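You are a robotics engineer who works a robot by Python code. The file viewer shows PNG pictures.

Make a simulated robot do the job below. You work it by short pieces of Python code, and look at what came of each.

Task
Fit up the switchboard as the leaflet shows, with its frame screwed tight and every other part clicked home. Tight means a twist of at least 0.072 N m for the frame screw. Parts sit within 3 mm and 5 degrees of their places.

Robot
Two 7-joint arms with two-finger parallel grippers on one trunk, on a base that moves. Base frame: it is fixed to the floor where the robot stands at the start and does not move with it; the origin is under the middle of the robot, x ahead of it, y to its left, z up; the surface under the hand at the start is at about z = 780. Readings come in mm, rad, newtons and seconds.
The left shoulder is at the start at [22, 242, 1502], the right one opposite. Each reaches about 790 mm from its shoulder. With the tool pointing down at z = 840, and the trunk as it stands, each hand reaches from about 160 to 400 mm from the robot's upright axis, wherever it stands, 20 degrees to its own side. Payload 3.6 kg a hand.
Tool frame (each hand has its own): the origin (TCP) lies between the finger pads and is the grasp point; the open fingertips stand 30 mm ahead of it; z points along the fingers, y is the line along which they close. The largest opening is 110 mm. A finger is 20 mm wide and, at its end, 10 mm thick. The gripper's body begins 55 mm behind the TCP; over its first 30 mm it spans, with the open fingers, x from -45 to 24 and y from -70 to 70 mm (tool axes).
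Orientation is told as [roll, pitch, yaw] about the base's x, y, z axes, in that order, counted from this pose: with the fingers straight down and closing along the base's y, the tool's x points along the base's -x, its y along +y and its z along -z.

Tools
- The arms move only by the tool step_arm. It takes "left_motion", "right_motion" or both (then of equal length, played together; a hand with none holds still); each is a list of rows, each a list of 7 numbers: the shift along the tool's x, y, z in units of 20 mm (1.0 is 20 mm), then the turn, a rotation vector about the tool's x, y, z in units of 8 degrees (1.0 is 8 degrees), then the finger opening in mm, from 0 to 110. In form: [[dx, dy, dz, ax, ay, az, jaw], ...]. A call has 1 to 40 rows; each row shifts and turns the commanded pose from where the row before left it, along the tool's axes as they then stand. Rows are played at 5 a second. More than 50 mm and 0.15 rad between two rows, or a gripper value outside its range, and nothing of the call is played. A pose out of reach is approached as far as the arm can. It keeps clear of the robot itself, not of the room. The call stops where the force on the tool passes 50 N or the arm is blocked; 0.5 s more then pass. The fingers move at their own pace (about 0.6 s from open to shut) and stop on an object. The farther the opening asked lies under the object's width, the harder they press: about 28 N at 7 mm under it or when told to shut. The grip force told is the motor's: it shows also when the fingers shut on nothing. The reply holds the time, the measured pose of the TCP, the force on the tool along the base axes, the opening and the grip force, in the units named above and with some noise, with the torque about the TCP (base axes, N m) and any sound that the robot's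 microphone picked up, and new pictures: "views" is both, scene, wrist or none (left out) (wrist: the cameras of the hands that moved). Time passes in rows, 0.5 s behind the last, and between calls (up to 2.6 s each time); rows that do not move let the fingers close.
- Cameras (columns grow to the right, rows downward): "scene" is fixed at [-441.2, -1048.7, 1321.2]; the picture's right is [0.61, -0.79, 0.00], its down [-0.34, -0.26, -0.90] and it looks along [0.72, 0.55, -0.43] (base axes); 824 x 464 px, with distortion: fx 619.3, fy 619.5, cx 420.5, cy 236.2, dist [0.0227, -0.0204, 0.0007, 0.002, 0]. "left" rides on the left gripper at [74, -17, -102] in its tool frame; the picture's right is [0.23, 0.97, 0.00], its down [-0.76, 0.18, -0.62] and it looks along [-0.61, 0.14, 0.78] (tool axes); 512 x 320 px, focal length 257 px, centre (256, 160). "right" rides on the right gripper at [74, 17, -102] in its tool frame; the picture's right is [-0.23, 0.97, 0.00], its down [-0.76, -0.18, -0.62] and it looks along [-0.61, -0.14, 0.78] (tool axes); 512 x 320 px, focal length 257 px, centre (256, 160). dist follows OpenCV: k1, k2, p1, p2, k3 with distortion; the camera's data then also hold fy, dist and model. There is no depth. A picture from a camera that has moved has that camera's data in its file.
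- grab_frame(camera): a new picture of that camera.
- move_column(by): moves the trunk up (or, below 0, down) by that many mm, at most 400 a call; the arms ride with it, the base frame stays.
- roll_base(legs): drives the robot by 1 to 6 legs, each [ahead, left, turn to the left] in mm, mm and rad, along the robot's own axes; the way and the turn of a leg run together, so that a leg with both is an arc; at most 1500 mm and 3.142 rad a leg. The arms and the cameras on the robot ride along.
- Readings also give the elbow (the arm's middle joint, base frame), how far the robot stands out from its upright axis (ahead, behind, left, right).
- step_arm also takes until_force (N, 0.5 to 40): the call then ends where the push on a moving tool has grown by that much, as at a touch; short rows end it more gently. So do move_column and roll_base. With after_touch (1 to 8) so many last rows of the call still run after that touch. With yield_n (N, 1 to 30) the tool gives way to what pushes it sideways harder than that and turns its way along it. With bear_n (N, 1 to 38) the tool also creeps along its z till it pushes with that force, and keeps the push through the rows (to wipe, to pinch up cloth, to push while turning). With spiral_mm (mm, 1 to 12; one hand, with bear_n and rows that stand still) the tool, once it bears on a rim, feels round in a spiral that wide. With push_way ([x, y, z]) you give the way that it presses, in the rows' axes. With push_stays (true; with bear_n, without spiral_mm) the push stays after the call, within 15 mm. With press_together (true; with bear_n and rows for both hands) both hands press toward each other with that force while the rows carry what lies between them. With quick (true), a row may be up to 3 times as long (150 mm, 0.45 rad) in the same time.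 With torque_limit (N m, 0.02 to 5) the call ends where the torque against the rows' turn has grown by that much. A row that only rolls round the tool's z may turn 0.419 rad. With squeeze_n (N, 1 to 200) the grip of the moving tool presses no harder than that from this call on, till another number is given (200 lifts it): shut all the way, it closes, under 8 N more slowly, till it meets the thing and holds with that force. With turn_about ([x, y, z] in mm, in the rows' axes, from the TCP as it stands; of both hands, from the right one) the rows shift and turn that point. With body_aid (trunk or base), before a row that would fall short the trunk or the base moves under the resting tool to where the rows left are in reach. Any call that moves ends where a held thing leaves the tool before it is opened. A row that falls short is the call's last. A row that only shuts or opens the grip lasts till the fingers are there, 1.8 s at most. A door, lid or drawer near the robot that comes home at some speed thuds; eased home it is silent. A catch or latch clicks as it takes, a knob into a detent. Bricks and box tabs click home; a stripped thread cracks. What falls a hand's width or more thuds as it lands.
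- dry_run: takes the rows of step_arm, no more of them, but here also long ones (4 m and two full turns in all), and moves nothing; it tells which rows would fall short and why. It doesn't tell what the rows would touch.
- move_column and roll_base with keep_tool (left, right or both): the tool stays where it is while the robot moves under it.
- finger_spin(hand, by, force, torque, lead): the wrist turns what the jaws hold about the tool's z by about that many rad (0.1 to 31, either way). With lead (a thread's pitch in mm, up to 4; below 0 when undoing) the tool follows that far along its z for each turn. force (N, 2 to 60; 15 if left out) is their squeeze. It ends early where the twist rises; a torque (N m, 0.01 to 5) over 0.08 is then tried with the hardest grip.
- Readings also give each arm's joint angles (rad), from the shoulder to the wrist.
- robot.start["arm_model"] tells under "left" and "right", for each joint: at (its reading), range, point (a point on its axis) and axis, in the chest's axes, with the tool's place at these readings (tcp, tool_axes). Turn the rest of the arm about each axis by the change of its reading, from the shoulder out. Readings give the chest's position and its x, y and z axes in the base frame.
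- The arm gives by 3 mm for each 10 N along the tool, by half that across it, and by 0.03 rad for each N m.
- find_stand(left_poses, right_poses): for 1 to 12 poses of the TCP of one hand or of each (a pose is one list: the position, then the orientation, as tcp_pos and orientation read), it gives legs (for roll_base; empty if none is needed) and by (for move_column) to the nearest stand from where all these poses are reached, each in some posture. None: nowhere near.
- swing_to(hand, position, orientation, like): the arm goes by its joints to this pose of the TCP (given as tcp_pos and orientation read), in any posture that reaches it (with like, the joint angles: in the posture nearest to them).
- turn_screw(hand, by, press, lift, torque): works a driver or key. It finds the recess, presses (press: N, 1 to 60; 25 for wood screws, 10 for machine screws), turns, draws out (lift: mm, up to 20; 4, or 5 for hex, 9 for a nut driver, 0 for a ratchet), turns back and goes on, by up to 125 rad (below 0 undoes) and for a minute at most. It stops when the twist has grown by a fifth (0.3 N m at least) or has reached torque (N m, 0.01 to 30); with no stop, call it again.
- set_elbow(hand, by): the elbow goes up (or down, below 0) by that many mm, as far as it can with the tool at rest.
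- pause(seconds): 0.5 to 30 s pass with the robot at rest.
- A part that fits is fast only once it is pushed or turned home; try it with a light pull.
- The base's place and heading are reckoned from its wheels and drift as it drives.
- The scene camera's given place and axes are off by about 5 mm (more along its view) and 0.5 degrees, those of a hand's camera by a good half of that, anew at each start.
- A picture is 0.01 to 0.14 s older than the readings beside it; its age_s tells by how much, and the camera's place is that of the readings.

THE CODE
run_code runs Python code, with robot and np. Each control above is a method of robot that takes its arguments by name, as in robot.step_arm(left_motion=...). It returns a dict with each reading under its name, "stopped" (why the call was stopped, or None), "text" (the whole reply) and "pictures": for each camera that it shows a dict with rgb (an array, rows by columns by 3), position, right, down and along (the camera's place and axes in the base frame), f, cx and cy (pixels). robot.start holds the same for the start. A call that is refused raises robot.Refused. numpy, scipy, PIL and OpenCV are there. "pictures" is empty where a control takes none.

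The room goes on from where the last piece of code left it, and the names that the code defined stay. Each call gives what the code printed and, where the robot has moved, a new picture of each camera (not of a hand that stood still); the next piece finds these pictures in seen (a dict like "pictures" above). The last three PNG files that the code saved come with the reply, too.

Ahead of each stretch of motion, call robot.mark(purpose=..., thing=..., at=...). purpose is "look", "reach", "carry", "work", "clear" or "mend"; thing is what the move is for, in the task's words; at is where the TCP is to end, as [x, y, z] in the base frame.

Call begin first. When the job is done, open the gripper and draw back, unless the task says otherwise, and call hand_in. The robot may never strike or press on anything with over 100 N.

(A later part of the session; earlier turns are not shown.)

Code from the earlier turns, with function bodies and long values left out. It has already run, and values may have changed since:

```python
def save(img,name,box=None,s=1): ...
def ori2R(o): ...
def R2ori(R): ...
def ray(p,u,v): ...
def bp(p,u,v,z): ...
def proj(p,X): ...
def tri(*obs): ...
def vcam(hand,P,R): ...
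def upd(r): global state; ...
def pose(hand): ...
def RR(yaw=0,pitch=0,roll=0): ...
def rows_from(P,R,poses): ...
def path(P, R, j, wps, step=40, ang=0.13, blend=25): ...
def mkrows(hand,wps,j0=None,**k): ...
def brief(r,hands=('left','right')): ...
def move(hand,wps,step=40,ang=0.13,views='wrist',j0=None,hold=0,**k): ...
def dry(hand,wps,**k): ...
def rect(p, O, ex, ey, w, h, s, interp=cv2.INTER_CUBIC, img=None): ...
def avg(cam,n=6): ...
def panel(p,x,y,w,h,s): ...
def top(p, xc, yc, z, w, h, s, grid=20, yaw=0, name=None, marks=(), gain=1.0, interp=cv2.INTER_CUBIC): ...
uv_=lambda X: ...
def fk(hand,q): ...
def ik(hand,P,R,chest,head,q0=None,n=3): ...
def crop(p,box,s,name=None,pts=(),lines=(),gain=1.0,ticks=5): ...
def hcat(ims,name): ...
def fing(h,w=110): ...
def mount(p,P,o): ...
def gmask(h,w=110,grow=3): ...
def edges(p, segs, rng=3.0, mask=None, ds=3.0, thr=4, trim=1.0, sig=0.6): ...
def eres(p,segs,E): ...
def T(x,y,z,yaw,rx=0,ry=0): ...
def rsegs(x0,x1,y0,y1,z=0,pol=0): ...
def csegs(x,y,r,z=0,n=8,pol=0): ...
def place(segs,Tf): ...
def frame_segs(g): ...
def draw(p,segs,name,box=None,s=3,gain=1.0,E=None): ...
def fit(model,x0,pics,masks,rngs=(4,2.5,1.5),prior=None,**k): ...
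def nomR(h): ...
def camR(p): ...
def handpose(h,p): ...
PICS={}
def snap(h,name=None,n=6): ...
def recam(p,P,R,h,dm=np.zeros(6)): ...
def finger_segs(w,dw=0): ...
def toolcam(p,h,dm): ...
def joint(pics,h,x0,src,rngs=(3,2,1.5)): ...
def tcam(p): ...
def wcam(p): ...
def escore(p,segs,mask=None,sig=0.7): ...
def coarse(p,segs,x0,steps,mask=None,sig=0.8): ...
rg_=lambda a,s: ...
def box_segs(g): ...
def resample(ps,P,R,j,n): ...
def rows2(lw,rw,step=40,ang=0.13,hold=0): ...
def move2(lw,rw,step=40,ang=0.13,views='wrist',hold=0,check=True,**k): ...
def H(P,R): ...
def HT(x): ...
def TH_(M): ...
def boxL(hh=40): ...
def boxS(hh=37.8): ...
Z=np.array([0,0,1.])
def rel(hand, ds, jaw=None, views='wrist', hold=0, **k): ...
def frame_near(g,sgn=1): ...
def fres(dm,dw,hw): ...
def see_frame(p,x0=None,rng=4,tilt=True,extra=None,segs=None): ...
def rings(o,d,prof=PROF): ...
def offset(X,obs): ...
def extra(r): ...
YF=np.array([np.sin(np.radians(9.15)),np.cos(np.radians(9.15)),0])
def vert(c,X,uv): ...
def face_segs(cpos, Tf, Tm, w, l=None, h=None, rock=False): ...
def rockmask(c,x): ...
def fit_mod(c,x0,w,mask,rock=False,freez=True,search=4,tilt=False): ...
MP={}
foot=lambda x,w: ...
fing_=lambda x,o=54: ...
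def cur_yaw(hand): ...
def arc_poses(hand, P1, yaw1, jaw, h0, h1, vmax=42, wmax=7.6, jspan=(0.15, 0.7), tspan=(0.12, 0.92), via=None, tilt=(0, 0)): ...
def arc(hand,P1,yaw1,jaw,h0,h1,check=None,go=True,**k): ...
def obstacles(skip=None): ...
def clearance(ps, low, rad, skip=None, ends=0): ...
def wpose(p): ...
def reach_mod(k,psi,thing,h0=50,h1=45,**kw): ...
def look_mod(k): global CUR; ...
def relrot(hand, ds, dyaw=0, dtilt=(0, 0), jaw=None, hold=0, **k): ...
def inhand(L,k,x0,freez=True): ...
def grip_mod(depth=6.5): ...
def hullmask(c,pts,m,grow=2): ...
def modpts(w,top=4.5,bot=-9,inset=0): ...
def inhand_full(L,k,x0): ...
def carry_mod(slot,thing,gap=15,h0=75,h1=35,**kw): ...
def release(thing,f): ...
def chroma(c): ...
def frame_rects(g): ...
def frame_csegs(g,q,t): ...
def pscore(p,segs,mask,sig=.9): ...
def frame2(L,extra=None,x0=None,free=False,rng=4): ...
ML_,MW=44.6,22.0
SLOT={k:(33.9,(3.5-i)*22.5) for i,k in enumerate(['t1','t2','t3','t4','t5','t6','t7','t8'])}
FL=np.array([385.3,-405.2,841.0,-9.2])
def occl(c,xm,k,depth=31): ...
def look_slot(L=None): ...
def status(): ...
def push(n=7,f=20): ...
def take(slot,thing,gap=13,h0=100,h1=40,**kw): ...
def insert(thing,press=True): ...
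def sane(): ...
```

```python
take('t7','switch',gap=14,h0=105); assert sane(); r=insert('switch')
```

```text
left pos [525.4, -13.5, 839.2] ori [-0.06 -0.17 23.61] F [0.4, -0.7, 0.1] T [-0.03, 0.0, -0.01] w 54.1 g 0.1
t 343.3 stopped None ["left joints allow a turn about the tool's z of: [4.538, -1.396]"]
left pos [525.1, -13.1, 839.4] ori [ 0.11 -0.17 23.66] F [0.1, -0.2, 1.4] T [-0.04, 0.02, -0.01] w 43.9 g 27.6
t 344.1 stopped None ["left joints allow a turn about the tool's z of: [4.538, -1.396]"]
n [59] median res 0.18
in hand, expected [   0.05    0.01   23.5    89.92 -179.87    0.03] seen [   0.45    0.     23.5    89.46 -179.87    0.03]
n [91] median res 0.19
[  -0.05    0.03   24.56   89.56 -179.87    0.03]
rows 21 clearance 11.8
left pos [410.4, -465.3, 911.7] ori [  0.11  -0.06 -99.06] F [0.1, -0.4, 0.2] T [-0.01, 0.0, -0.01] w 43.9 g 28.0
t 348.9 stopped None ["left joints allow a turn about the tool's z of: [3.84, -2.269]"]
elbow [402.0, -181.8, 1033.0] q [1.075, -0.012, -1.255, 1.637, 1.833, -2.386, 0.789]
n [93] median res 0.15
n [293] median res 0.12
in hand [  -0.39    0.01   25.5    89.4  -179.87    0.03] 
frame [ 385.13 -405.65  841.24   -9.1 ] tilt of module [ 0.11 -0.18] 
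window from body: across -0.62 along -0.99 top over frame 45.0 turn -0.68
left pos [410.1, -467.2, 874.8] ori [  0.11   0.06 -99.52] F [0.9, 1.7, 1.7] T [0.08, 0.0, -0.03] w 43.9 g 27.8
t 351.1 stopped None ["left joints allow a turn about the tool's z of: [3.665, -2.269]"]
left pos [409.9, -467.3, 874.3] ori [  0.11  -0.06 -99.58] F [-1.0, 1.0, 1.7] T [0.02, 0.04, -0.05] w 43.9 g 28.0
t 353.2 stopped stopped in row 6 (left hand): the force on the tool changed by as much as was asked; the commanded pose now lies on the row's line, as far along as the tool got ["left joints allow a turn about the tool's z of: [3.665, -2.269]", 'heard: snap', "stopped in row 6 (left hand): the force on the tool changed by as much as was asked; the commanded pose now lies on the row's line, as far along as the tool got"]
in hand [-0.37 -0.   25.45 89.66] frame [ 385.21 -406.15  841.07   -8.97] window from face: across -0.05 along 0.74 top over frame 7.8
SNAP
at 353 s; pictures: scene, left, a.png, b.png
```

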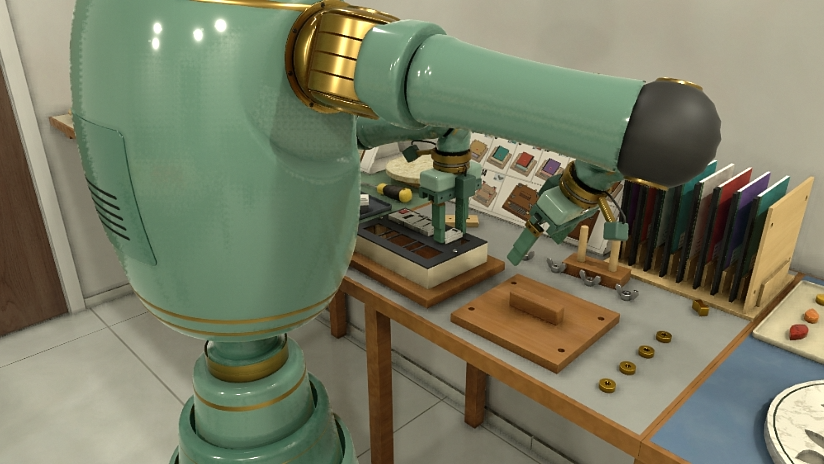

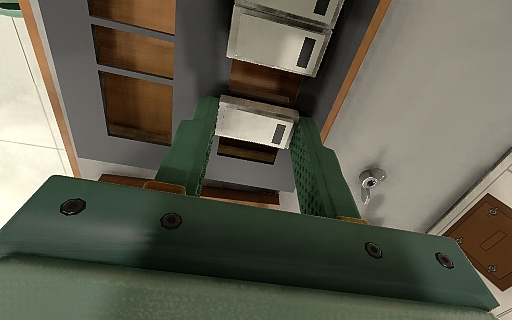

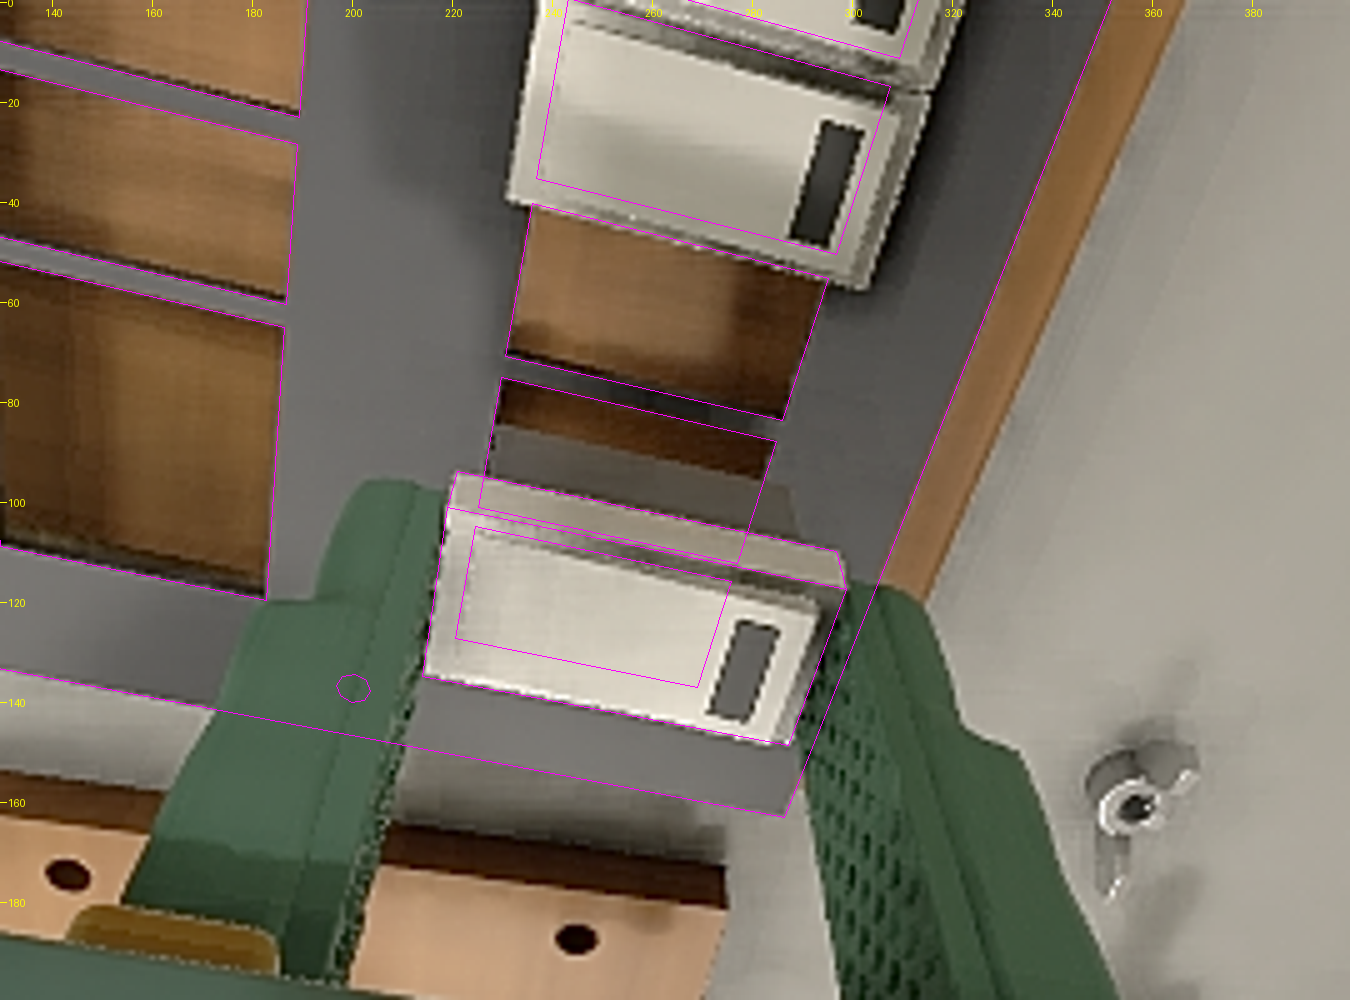

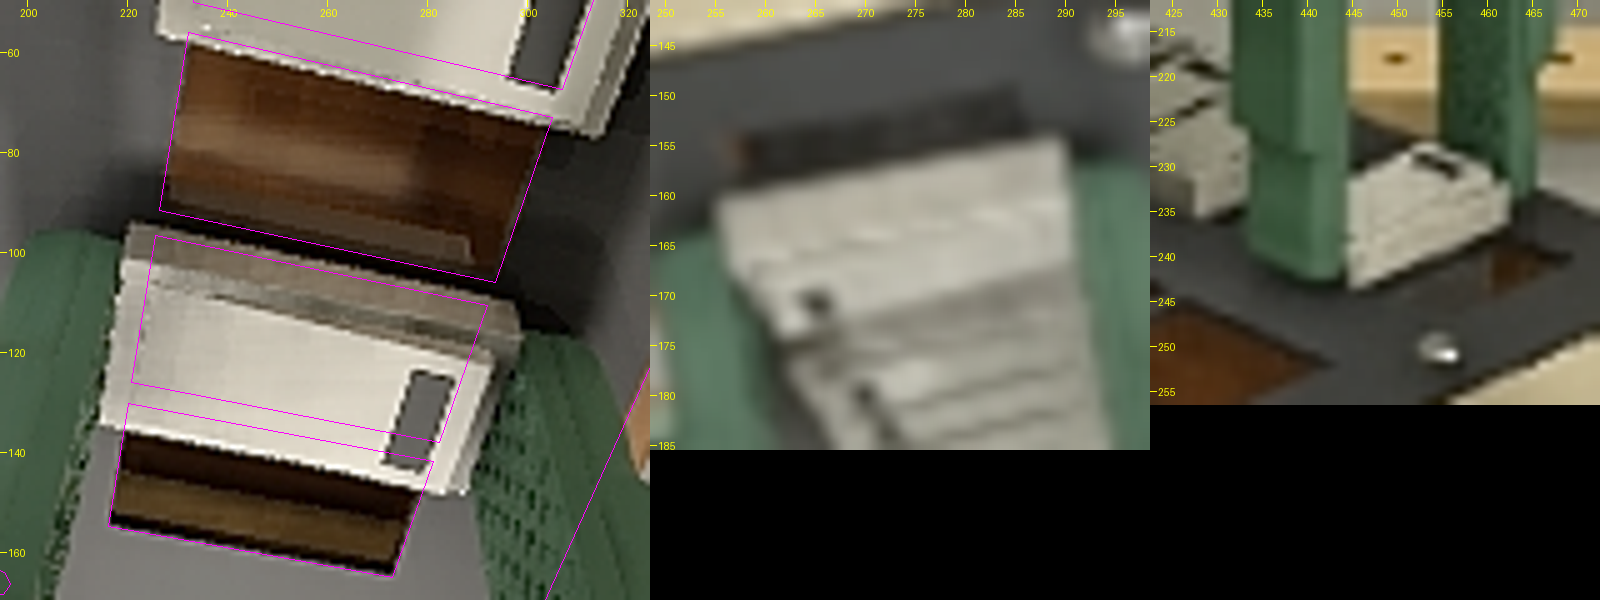

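```python
assert CUR['snap'];release('switch',CUR['f']); reach_mod('S4',-165.9,'switch',h0=65,h1=45)
```

```text
left pos [410.1, -467.8, 873.9] ori [  0.06  -0.11 -99.87] F [1.2, 0.1, 0.0] T [0.0, -0.03, -0.02] w 53.9 g 0.1
t 354.2 stopped None ["left joints allow a turn about the tool's z of: [3.665, -2.269]"]
rows 18 clearance 14.6
left pos [437.6, 140.7, 856.2] ori [  -0.11   -0.29 -165.58] F [0.4, 0.2, 0.2] T [-0.01, -0.02, 0.02] w 53.9 g 0.1
t 358.5 stopped None ["left joints allow a turn about the tool's z of: [0.873, -5.061]"]
elbow [154.4, 181.2, 1083.4] q [-0.426, 1.103, 0.401, 1.827, 1.7, -1.801, -2.098]
n [100] median res 0.15
S4 seen [439.54 140.57 815.22 -75.86] from hand [  1.94  -0.13 -40.98] turn -0.2191184272139708
at 358 s; pictures: scene, left, a.png
```

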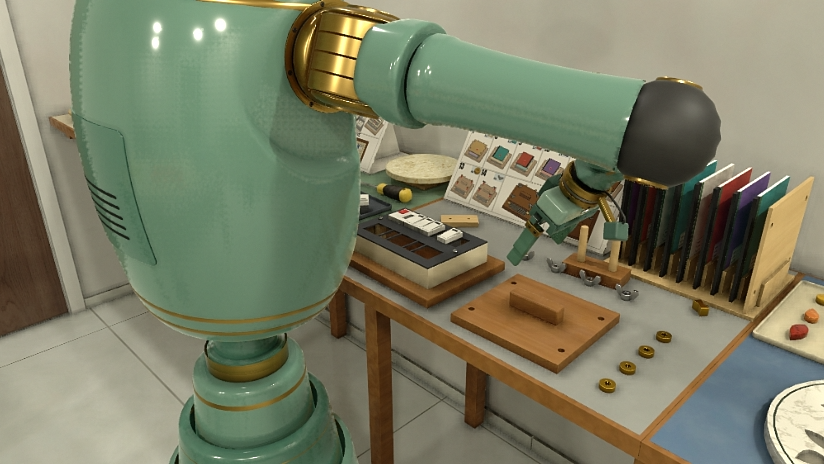

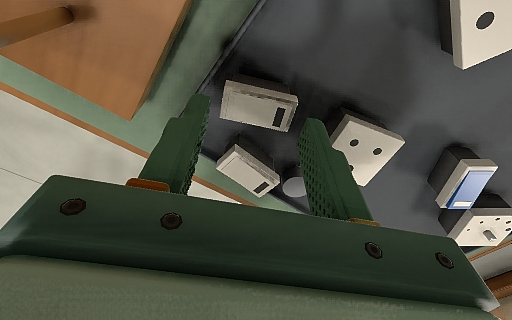

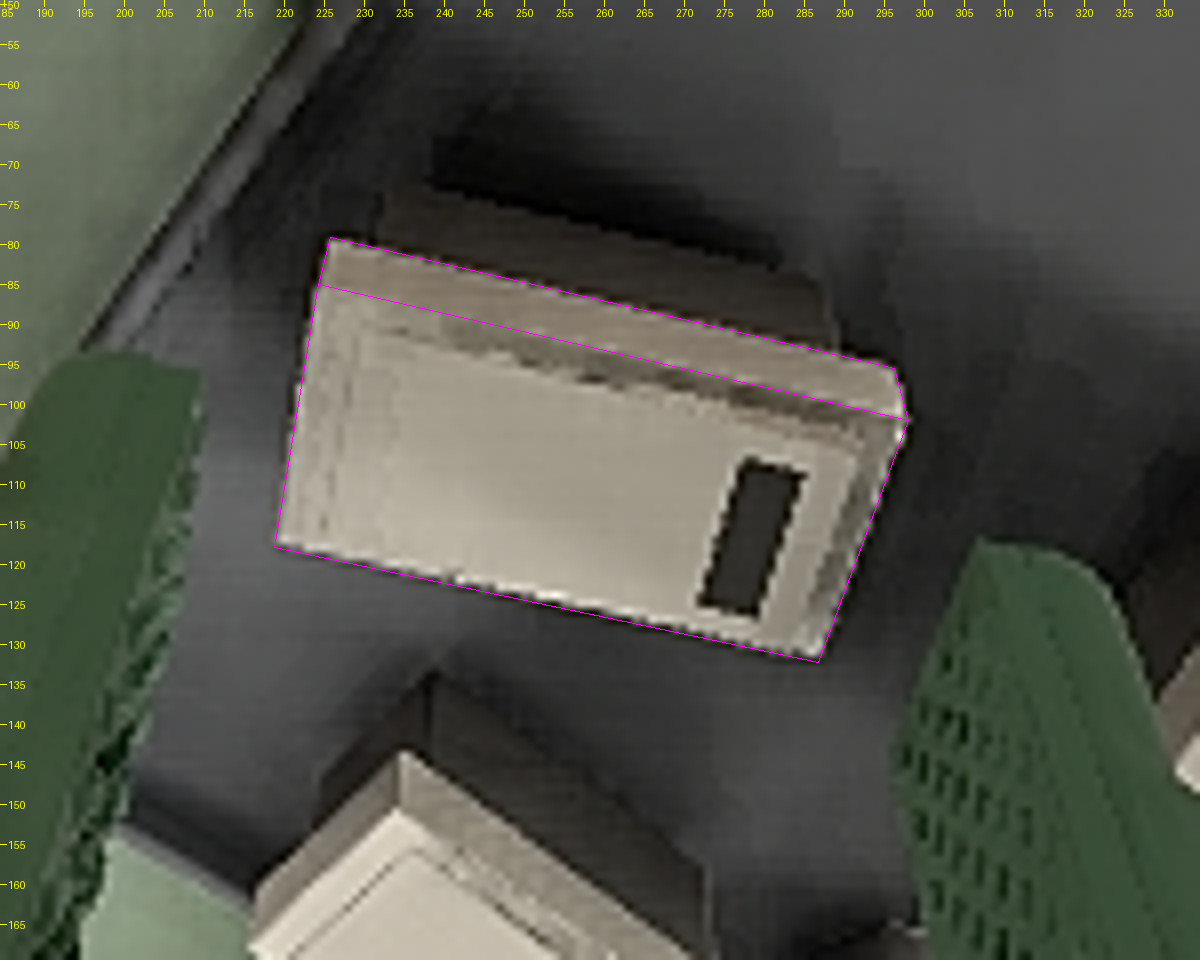

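```python
PICS['hS4']=CUR['L']
take('t8','switch',gap=14,h0=105); assert sane(); r=insert('switch')
```

```text
left pos [439.8, 139.5, 840.2] ori [  -0.23   -0.34 -166.1 ] F [0.2, -0.5, 1.1] T [0.02, -0.01, -0.05] w 53.9 g 0.1
t 359.6 stopped None ["left joints allow a turn about the tool's z of: [0.873, -5.061]"]
left pos [439.4, 139.8, 839.8] ori [  -0.11    0.06 -166.1 ] F [-0.1, 0.4, 0.4] T [0.01, 0.03, 0.01] w 43.9 g 28.7
t 360.7 stopped None ["left joints allow a turn about the tool's z of: [0.873, -5.061]"]
n [60] median res 0.1
in hand, expected [   0.02    0.02   23.5    89.79 -179.94    0.05] seen [   0.06    0.     23.5    89.58 -179.94    0.05]
n [91] median res 0.15
[  -0.81    0.08   25.32   89.58 -179.94    0.05]
rows 19 clearance -1.1
Traceback (most recent call last):
  File "code82", line 4, in take
    carry_mod(slot,thing,gap=gap,h0=h0,h1=h1,**kw)
    ~~~~~~~~~^^^^^^^^^^^^^^^^^^^^^^^^^^^^^^^^^^^^^
  File "code73", line 31, in carry_mod
    arc('left',G,psi,0,h0,h1,check=chk,tspan=(.2,.92),**kw);look_slot()
    ~~~^^^^^^^^^^^^^^^^^^^^^^^^^^^^^^^^^^^^^^^^^^^^^^^^^^^^
  File "code69", line 20, in arc
    if check: check(ps)
              ~~~~~^^^^
  File "code73", line 30, in chk
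    c=clearance(far,23.5+31,(ML_/2+12));print('rows',len(ps),'clearance',round(c,1));assert c>1
                                                                                            ^^^
AssertionError
at 361 s; pictures: scene, left, a.png
```

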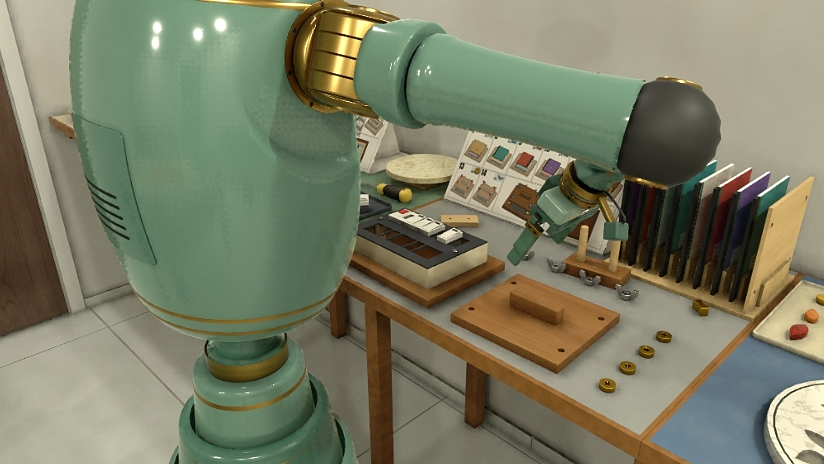

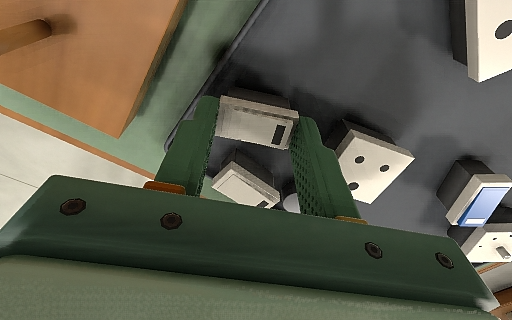

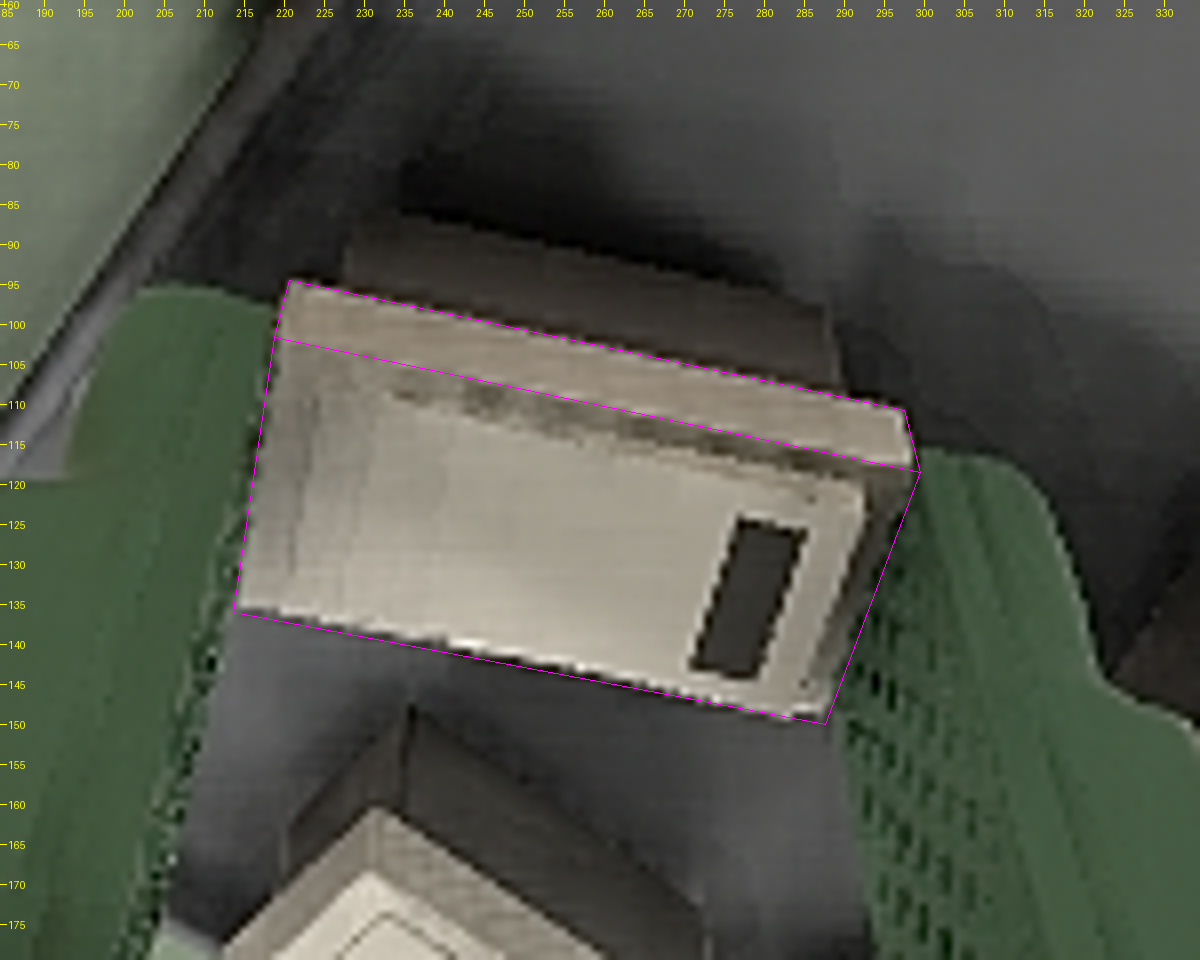

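```python
ih=CUR['ih'];psi=FL[3]-90;G=T(*FL)([*SLOT['t8'],45])-RR(psi)@ih[:3];P0=pose('left')[0]
for h0 in (105,120,135,150):
    ps=arc_poses('left',G,psi,0,h0,40,tspan=(.2,.92))
    far=[p for p in ps if np.linalg.norm((p[0]-P0)[:2])>5 and np.linalg.norm((p[0]-G)[:2])>2]
    print(h0,len(ps),clearance(far,23.5+31,(ML_/2+12)),[np.round(p[0]-P0) for p in ps[:4]],max(p[0][2] for p in ps))
```

```text
105 19 -1.0869012595022696 [array([-0., -0., 12.]), array([-0., -8., 33.]), array([ -2., -37.,  54.]), array([ -4., -76.,  67.])] 937.7688051795681
120 19 0.12366159258942844 [array([-0., -0., 12.]), array([-0., -6., 34.]), array([ -2., -33.,  59.]), array([ -4., -72.,  73.])] 941.9911450818205
135 19 12.510073979809135 [array([-0., -0., 13.]), array([-0., -4., 35.]), array([ -2., -29.,  63.]), array([ -4., -67.,  80.])] 947.0380074446606
150 20 12.132392998864248 [array([-0., -0., 12.]), array([-0., -3., 33.]), array([ -1., -21.,  63.]), array([ -3., -55.,  83.])] 952.7250845648222
at 361 s; pictures: none, as the robot has not moved
```

```python
carry_mod('t8','switch',gap=14,h0=140,h1=40); assert sane(); r=insert('switch')

def carry_mod(slot,thing,gap=15,h0=105,h1=35,**kw):
    k=CUR['k'];CUR['slot']=slot;ih=CUR['ih'];psi=FL[3]-90;Rt=RR(psi)
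    G=T(*FL)([*SLOT[slot],31+gap])-Rt@ih[:3];P0=pose('left')[0]
    robot.mark(purpose='carry',thing=thing,at=[float(v) for v in G-Z*(22+gap)])
    def cl(ps):
        far=[p for p in ps if np.linalg.norm((p[0]-P0)[:2])>5 and np.linalg.norm((p[0]-G)[:2])>2]
        return clearance(far,23.5+31,(ML_/2+12))
    for h in (h0,h0+15,h0+30,h0+45):
        c=cl(arc_poses('left',G,psi,0,h,h1,tspan=(.2,.92),**kw))
        if c>5: break
    print('h0',h,'clearance',round(c,1));assert c>1
    arc('left',G,psi,0,h,h1,tspan=(.2,.92),**kw);look_slot()
```

```text
rows 19 clearance 12.6
left pos [408.1, -488.9, 912.1] ori [  0.17  -0.29 -99.29] F [0.0, -0.6, 0.7] T [-0.04, -0.03, 0.0] w 43.9 g 29.2
t 365.5 stopped None ["left joints allow a turn about the tool's z of: [3.84, -2.443]"]
elbow [401.7, -201.7, 1050.3] q [1.141, -0.066, -1.321, 1.552, 1.806, -2.265, 0.735]
n [94] median res 0.14
n [190] median res 0.13
in hand [  -0.91    0.05   25.66   89.56 -179.94    0.05] 
frame [ 385.67 -406.49  841.1    -9.  ] tilt of module [-0.12 -0.19] 
window from body: across -1.34 along 0.16 top over frame 45.3 turn -0.3
left pos [405.2, -487.7, 876.3] ori [  0.17  -0.4  -99.29] F [-0.2, -1.3, 0.4] T [-0.06, 0.01, 0.01] w 43.9 g 28.2
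t 367.6 stopped None ["left joints allow a turn about the tool's z of: [3.665, -2.443]"]
left pos [405.5, -488.7, 874.9] ori [  0.06  -0.17 -99.29] F [1.4, 1.6, 18.9] T [0.2, 0.18, 0.08] w 43.9 g 27.7
t 369.1 stopped None ["left joints allow a turn about the tool's z of: [3.491, -2.443]", 'heard: snap']
in hand [-0.07  0.   25.75 89.63] frame [ 384.24 -405.86  841.71   -9.05] window from face: across -0.08 along -0.08 top over frame 7.4
SNAP
at 369 s; pictures: scene, left, a.png, b.png
```

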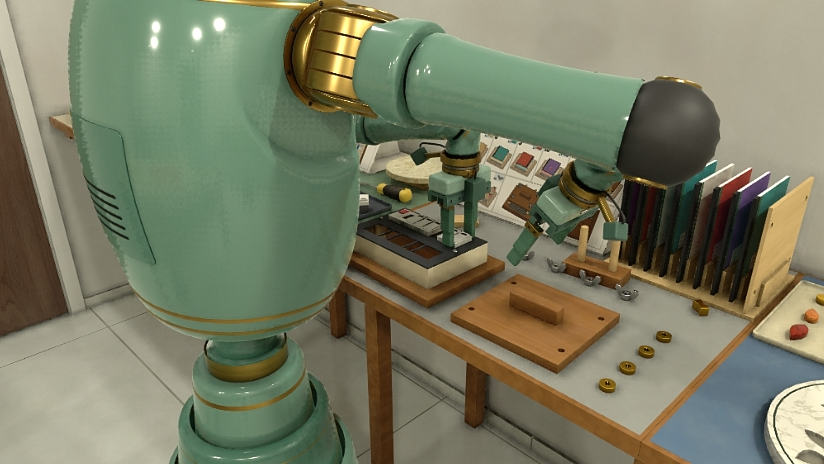

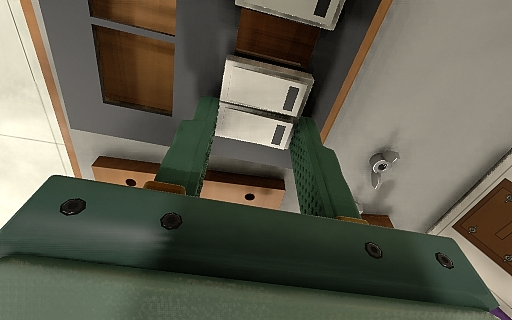

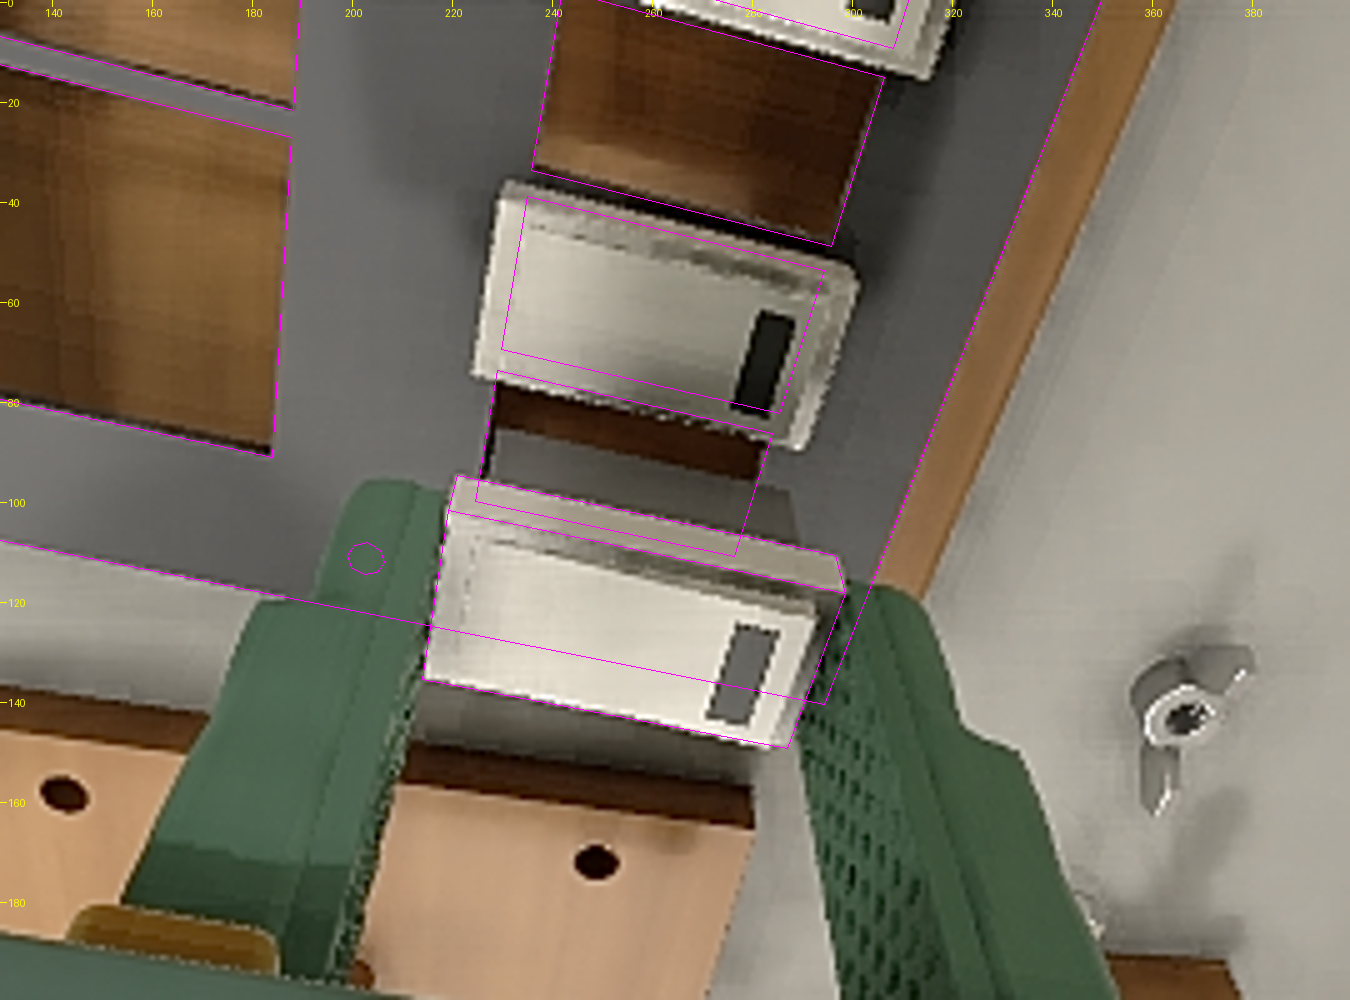

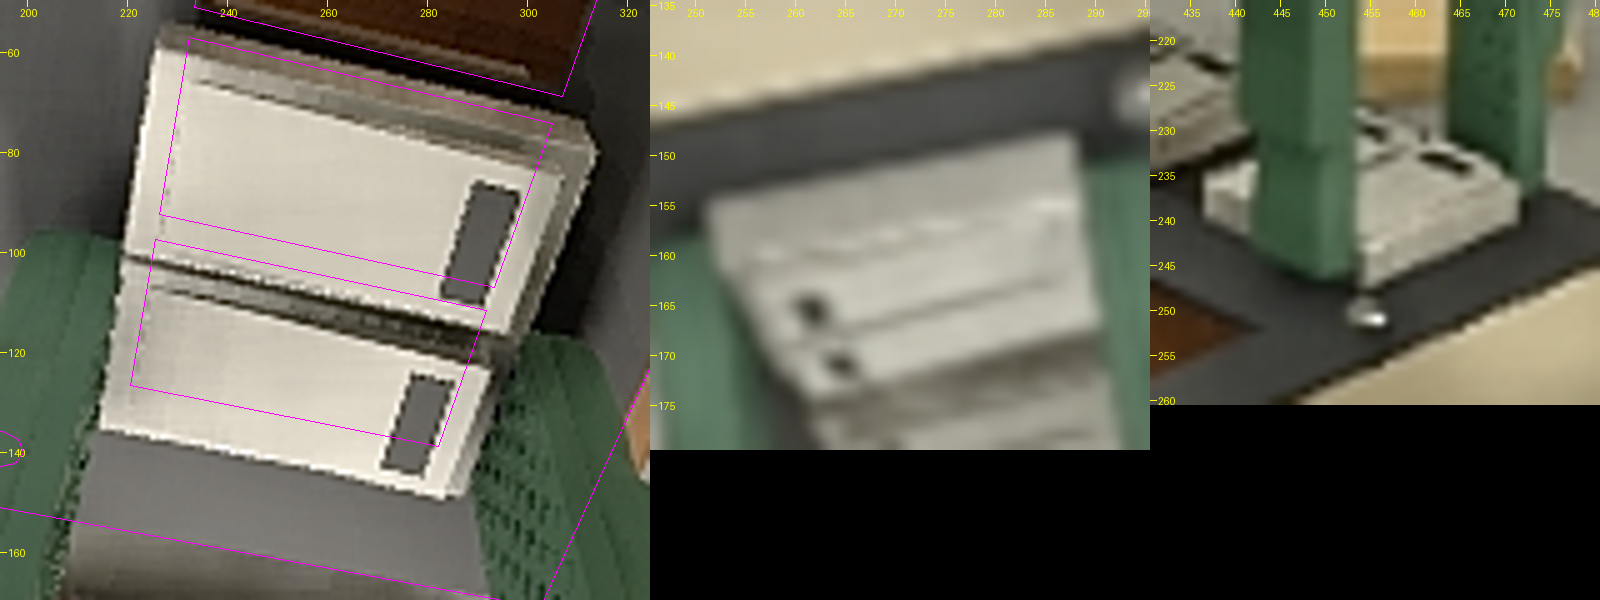

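```python
assert CUR['snap'];release('switch',CUR['f'])
p=MP['blue']
for psi in (117.8,-242.2):
    try:
        arc('left',[p[0],p[1],857],psi,55,65,45,go=False);print(psi,'ok')
    except RuntimeError: print(psi,'no')
```

```text
left pos [406.1, -486.2, 873.3] ori [ -0.06  -0.17 -99.29] F [-0.2, 0.3, 0.6] T [-0.01, 0.01, 0.0] w 53.7 g 0.1
t 370.1 stopped None ["left joints allow a turn about the tool's z of: [3.491, -2.443]"]
left hand would fall short: row 26, 27, 28, 29, 30, 31 (row 26: joint 3, 7 at its end (1 is at the shoulder); short by 4.0 mm and 0.052 rad; another posture of the arm reaches the last pose; with body_aid the robot looks for a place from which the rows are in reach)
117.8 no
23 rows every row is in reach
-242.2 ok
at 370 s; pictures: scene, left
```

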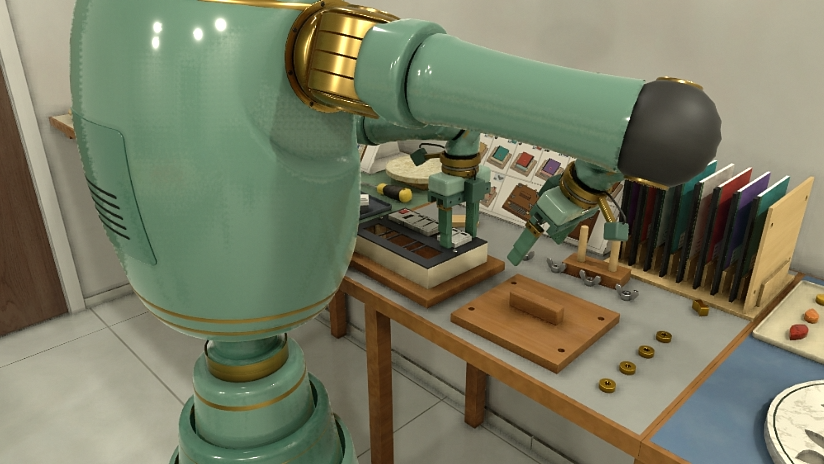

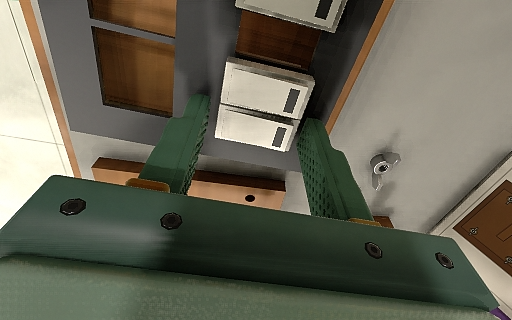

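```python
reach_mod('blue',-242.2,'blue module',h0=65,h1=45);PICS['hblue']=CUR['L']
```

```text
rows 22 clearance 10.5
left pos [458.4, -37.5, 856.8] ori [  0.29   0.   117.4 ] F [-0.2, 1.2, -0.2] T [-0.03, -0.03, 0.0] w 53.7 g 0.1
t 374.9 stopped None ["left joints allow a turn about the tool's z of: [0.175, -5.76]"]
elbow [220.3, 124.2, 1006.8] q [0.124, 0.888, -0.161, 2.086, 1.688, -2.215, -2.773]
n [96] median res 0.08
blue seen [ 457.62  -35.43  815.21 -152.46] from hand [ -0.78   2.07 -41.59] turn 0.032135758444610474
at 375 s; pictures: scene, left, a.png
```

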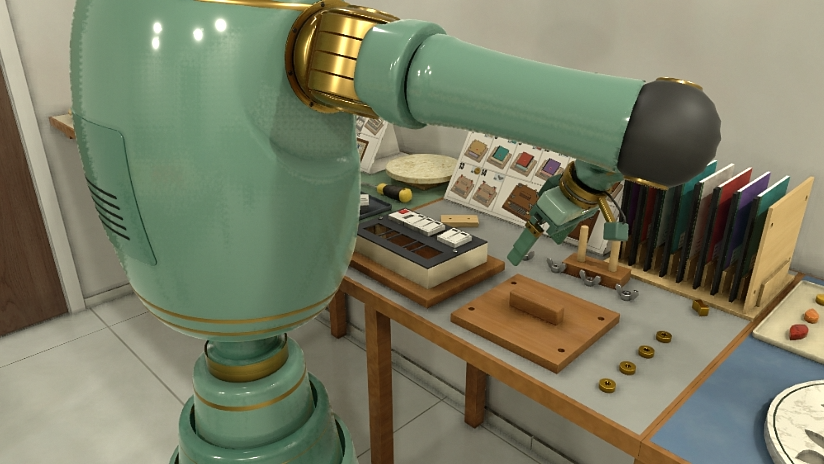

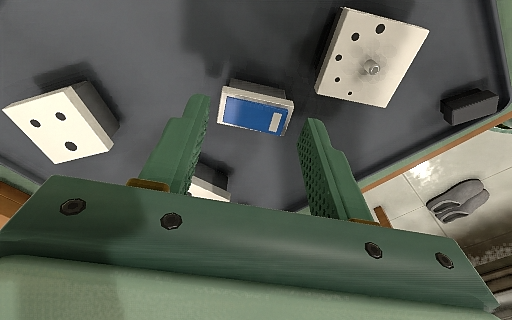

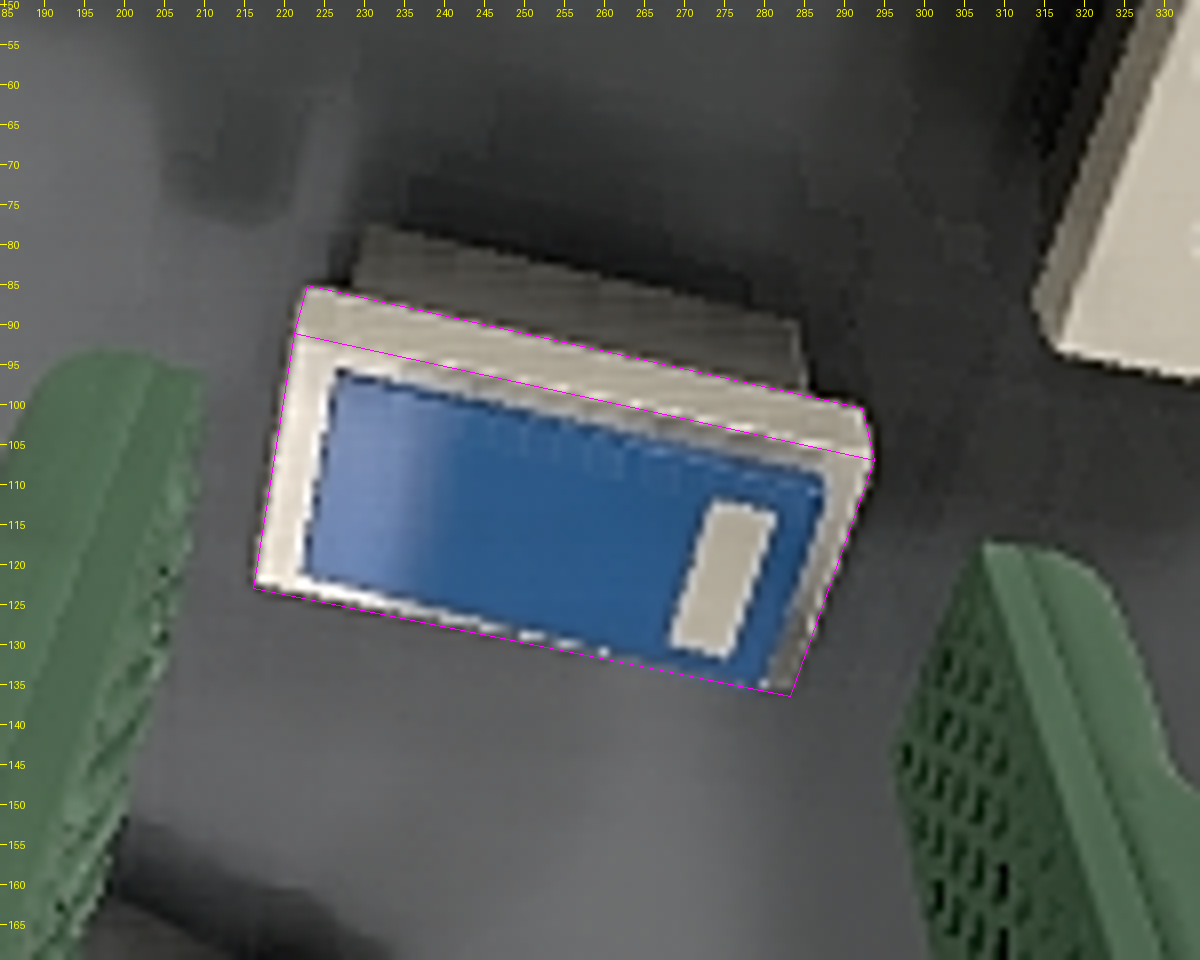

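```python
take('t6','blue module',gap=16,h0=105); print(sane())
```

```text
left pos [457.9, -36.0, 837.4] ori [  0.17  -0.06 117.51] F [0.8, -0.3, 0.2] T [-0.02, -0.03, 0.03] w 53.7 g 0.0
t 376.2 stopped None ["left joints allow a turn about the tool's z of: [0.175, -5.76]"]
left pos [457.8, -36.1, 837.7] ori [  0.17  -0.06 117.51] F [0.7, -0.3, 0.8] T [-0.05, -0.01, 0.01] w 43.9 g 27.5
t 377.2 stopped None ["left joints allow a turn about the tool's z of: [0.175, -5.76]"]
n [61] median res 0.09
in hand, expected [   0.04   -0.04   23.5    90.04 -179.89   -0.1 ] seen [  -0.35    0.     23.5    90.13 -179.89   -0.1 ]
n [85] median res 0.09
[  -0.83    0.25   24.47   90.05 -179.89   -0.1 ]
h0 105 clearance 14.1
left pos [413.2, -442.5, 914.3] ori [  0.29   0.17 -98.95] F [-0.1, -0.3, 0.0] T [0.0, -0.04, -0.03] w 43.9 g 28.2
t 382.5 stopped None ["left joints allow a turn about the tool's z of: [4.014, -2.443]"]
elbow [429.7, -153.8, 1078.5] q [1.255, 0.098, -1.447, 1.716, 1.859, -2.11, 0.731]
n [91] median res 0.13
n [264] median res 0.08
in hand [  -0.89    0.05   24.94   89.92 -179.89   -0.1 ] 
frame [ 386.52 -404.93  842.83   -9.19] tilt of module [ 0.33 -0.12] 
window from body: across 1.38 along -0.25 top over frame 46.5 turn -0.35
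True
at 382 s; pictures: scene, left, a.png
```

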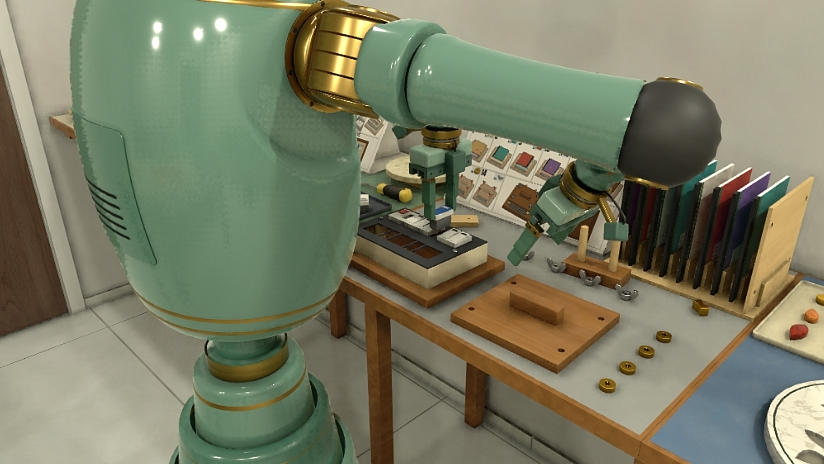

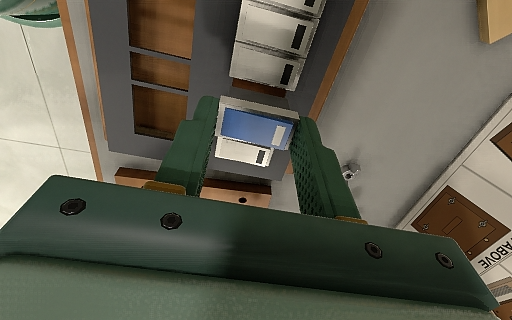

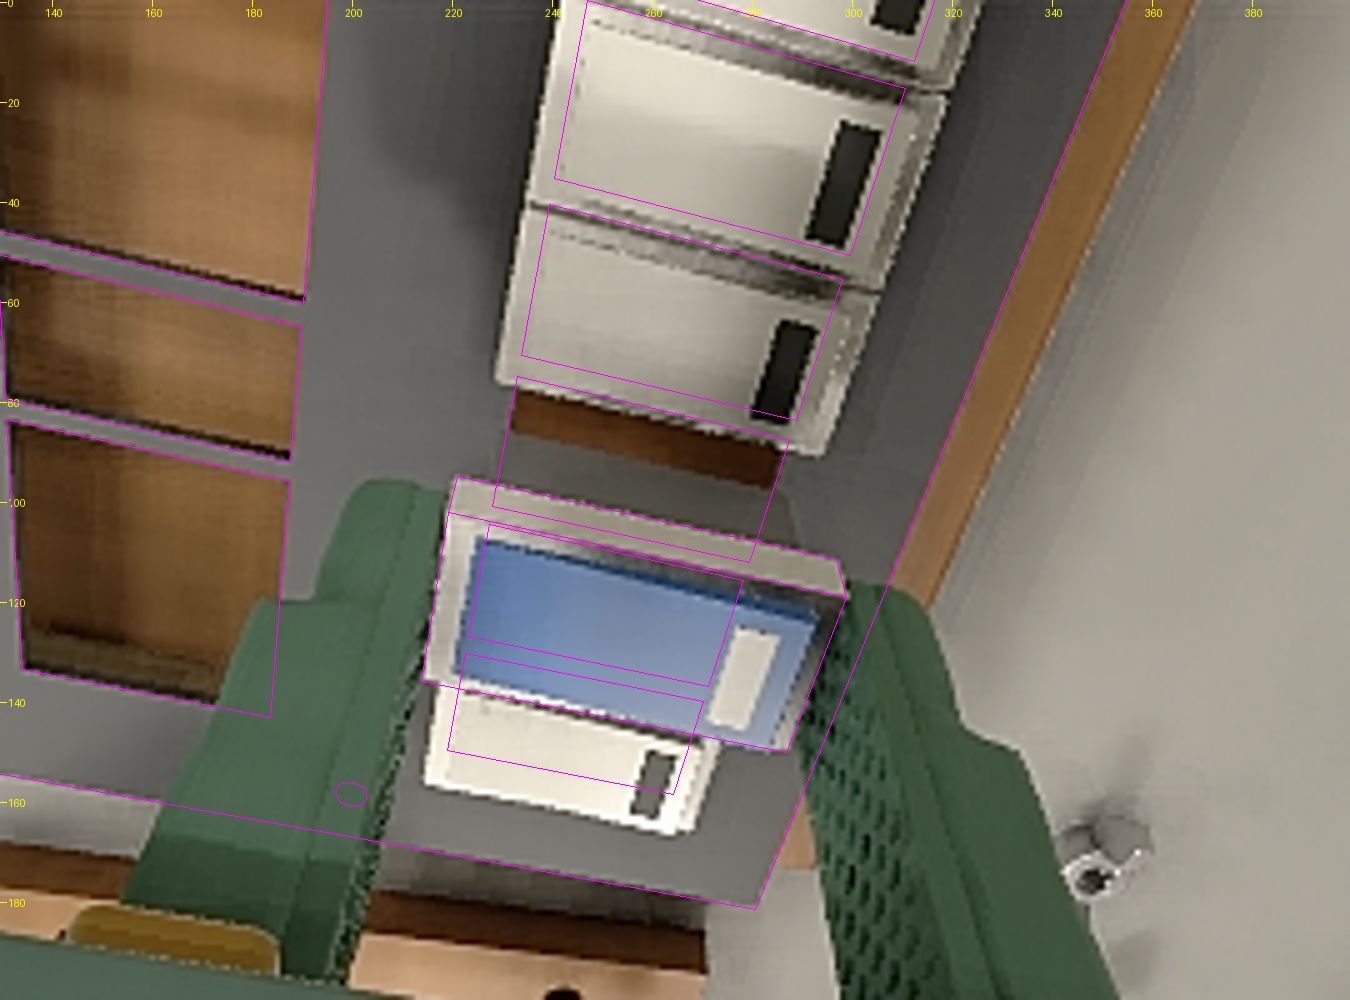

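```python
CUR['d']=CUR['d']+YF*.2
r=insert('blue module')
```

```text
left pos [414.7, -444.1, 875.9] ori [  0.29   0.17 -99.41] F [0.0, -0.5, 0.4] T [-0.04, -0.01, 0.0] w 43.9 g 28.0
t 384.6 stopped None ["left joints allow a turn about the tool's z of: [3.665, -2.443]"]
left pos [412.9, -445.0, 873.6] ori [  0.29   0.   -99.47] F [0.1, 1.1, 19.5] T [0.03, 0.09, 0.02] w 43.9 g 27.8
t 386.2 stopped None ["left joints allow a turn about the tool's z of: [3.665, -2.443]", 'heard: snap']
in hand [-0.01  0.01 25.1  89.48] frame [ 384.77 -406.67  840.84   -9.21] window from face: across -0.14 along -0.38 top over frame 7.7
SNAP
at 386 s; pictures: scene, left, b.png
```

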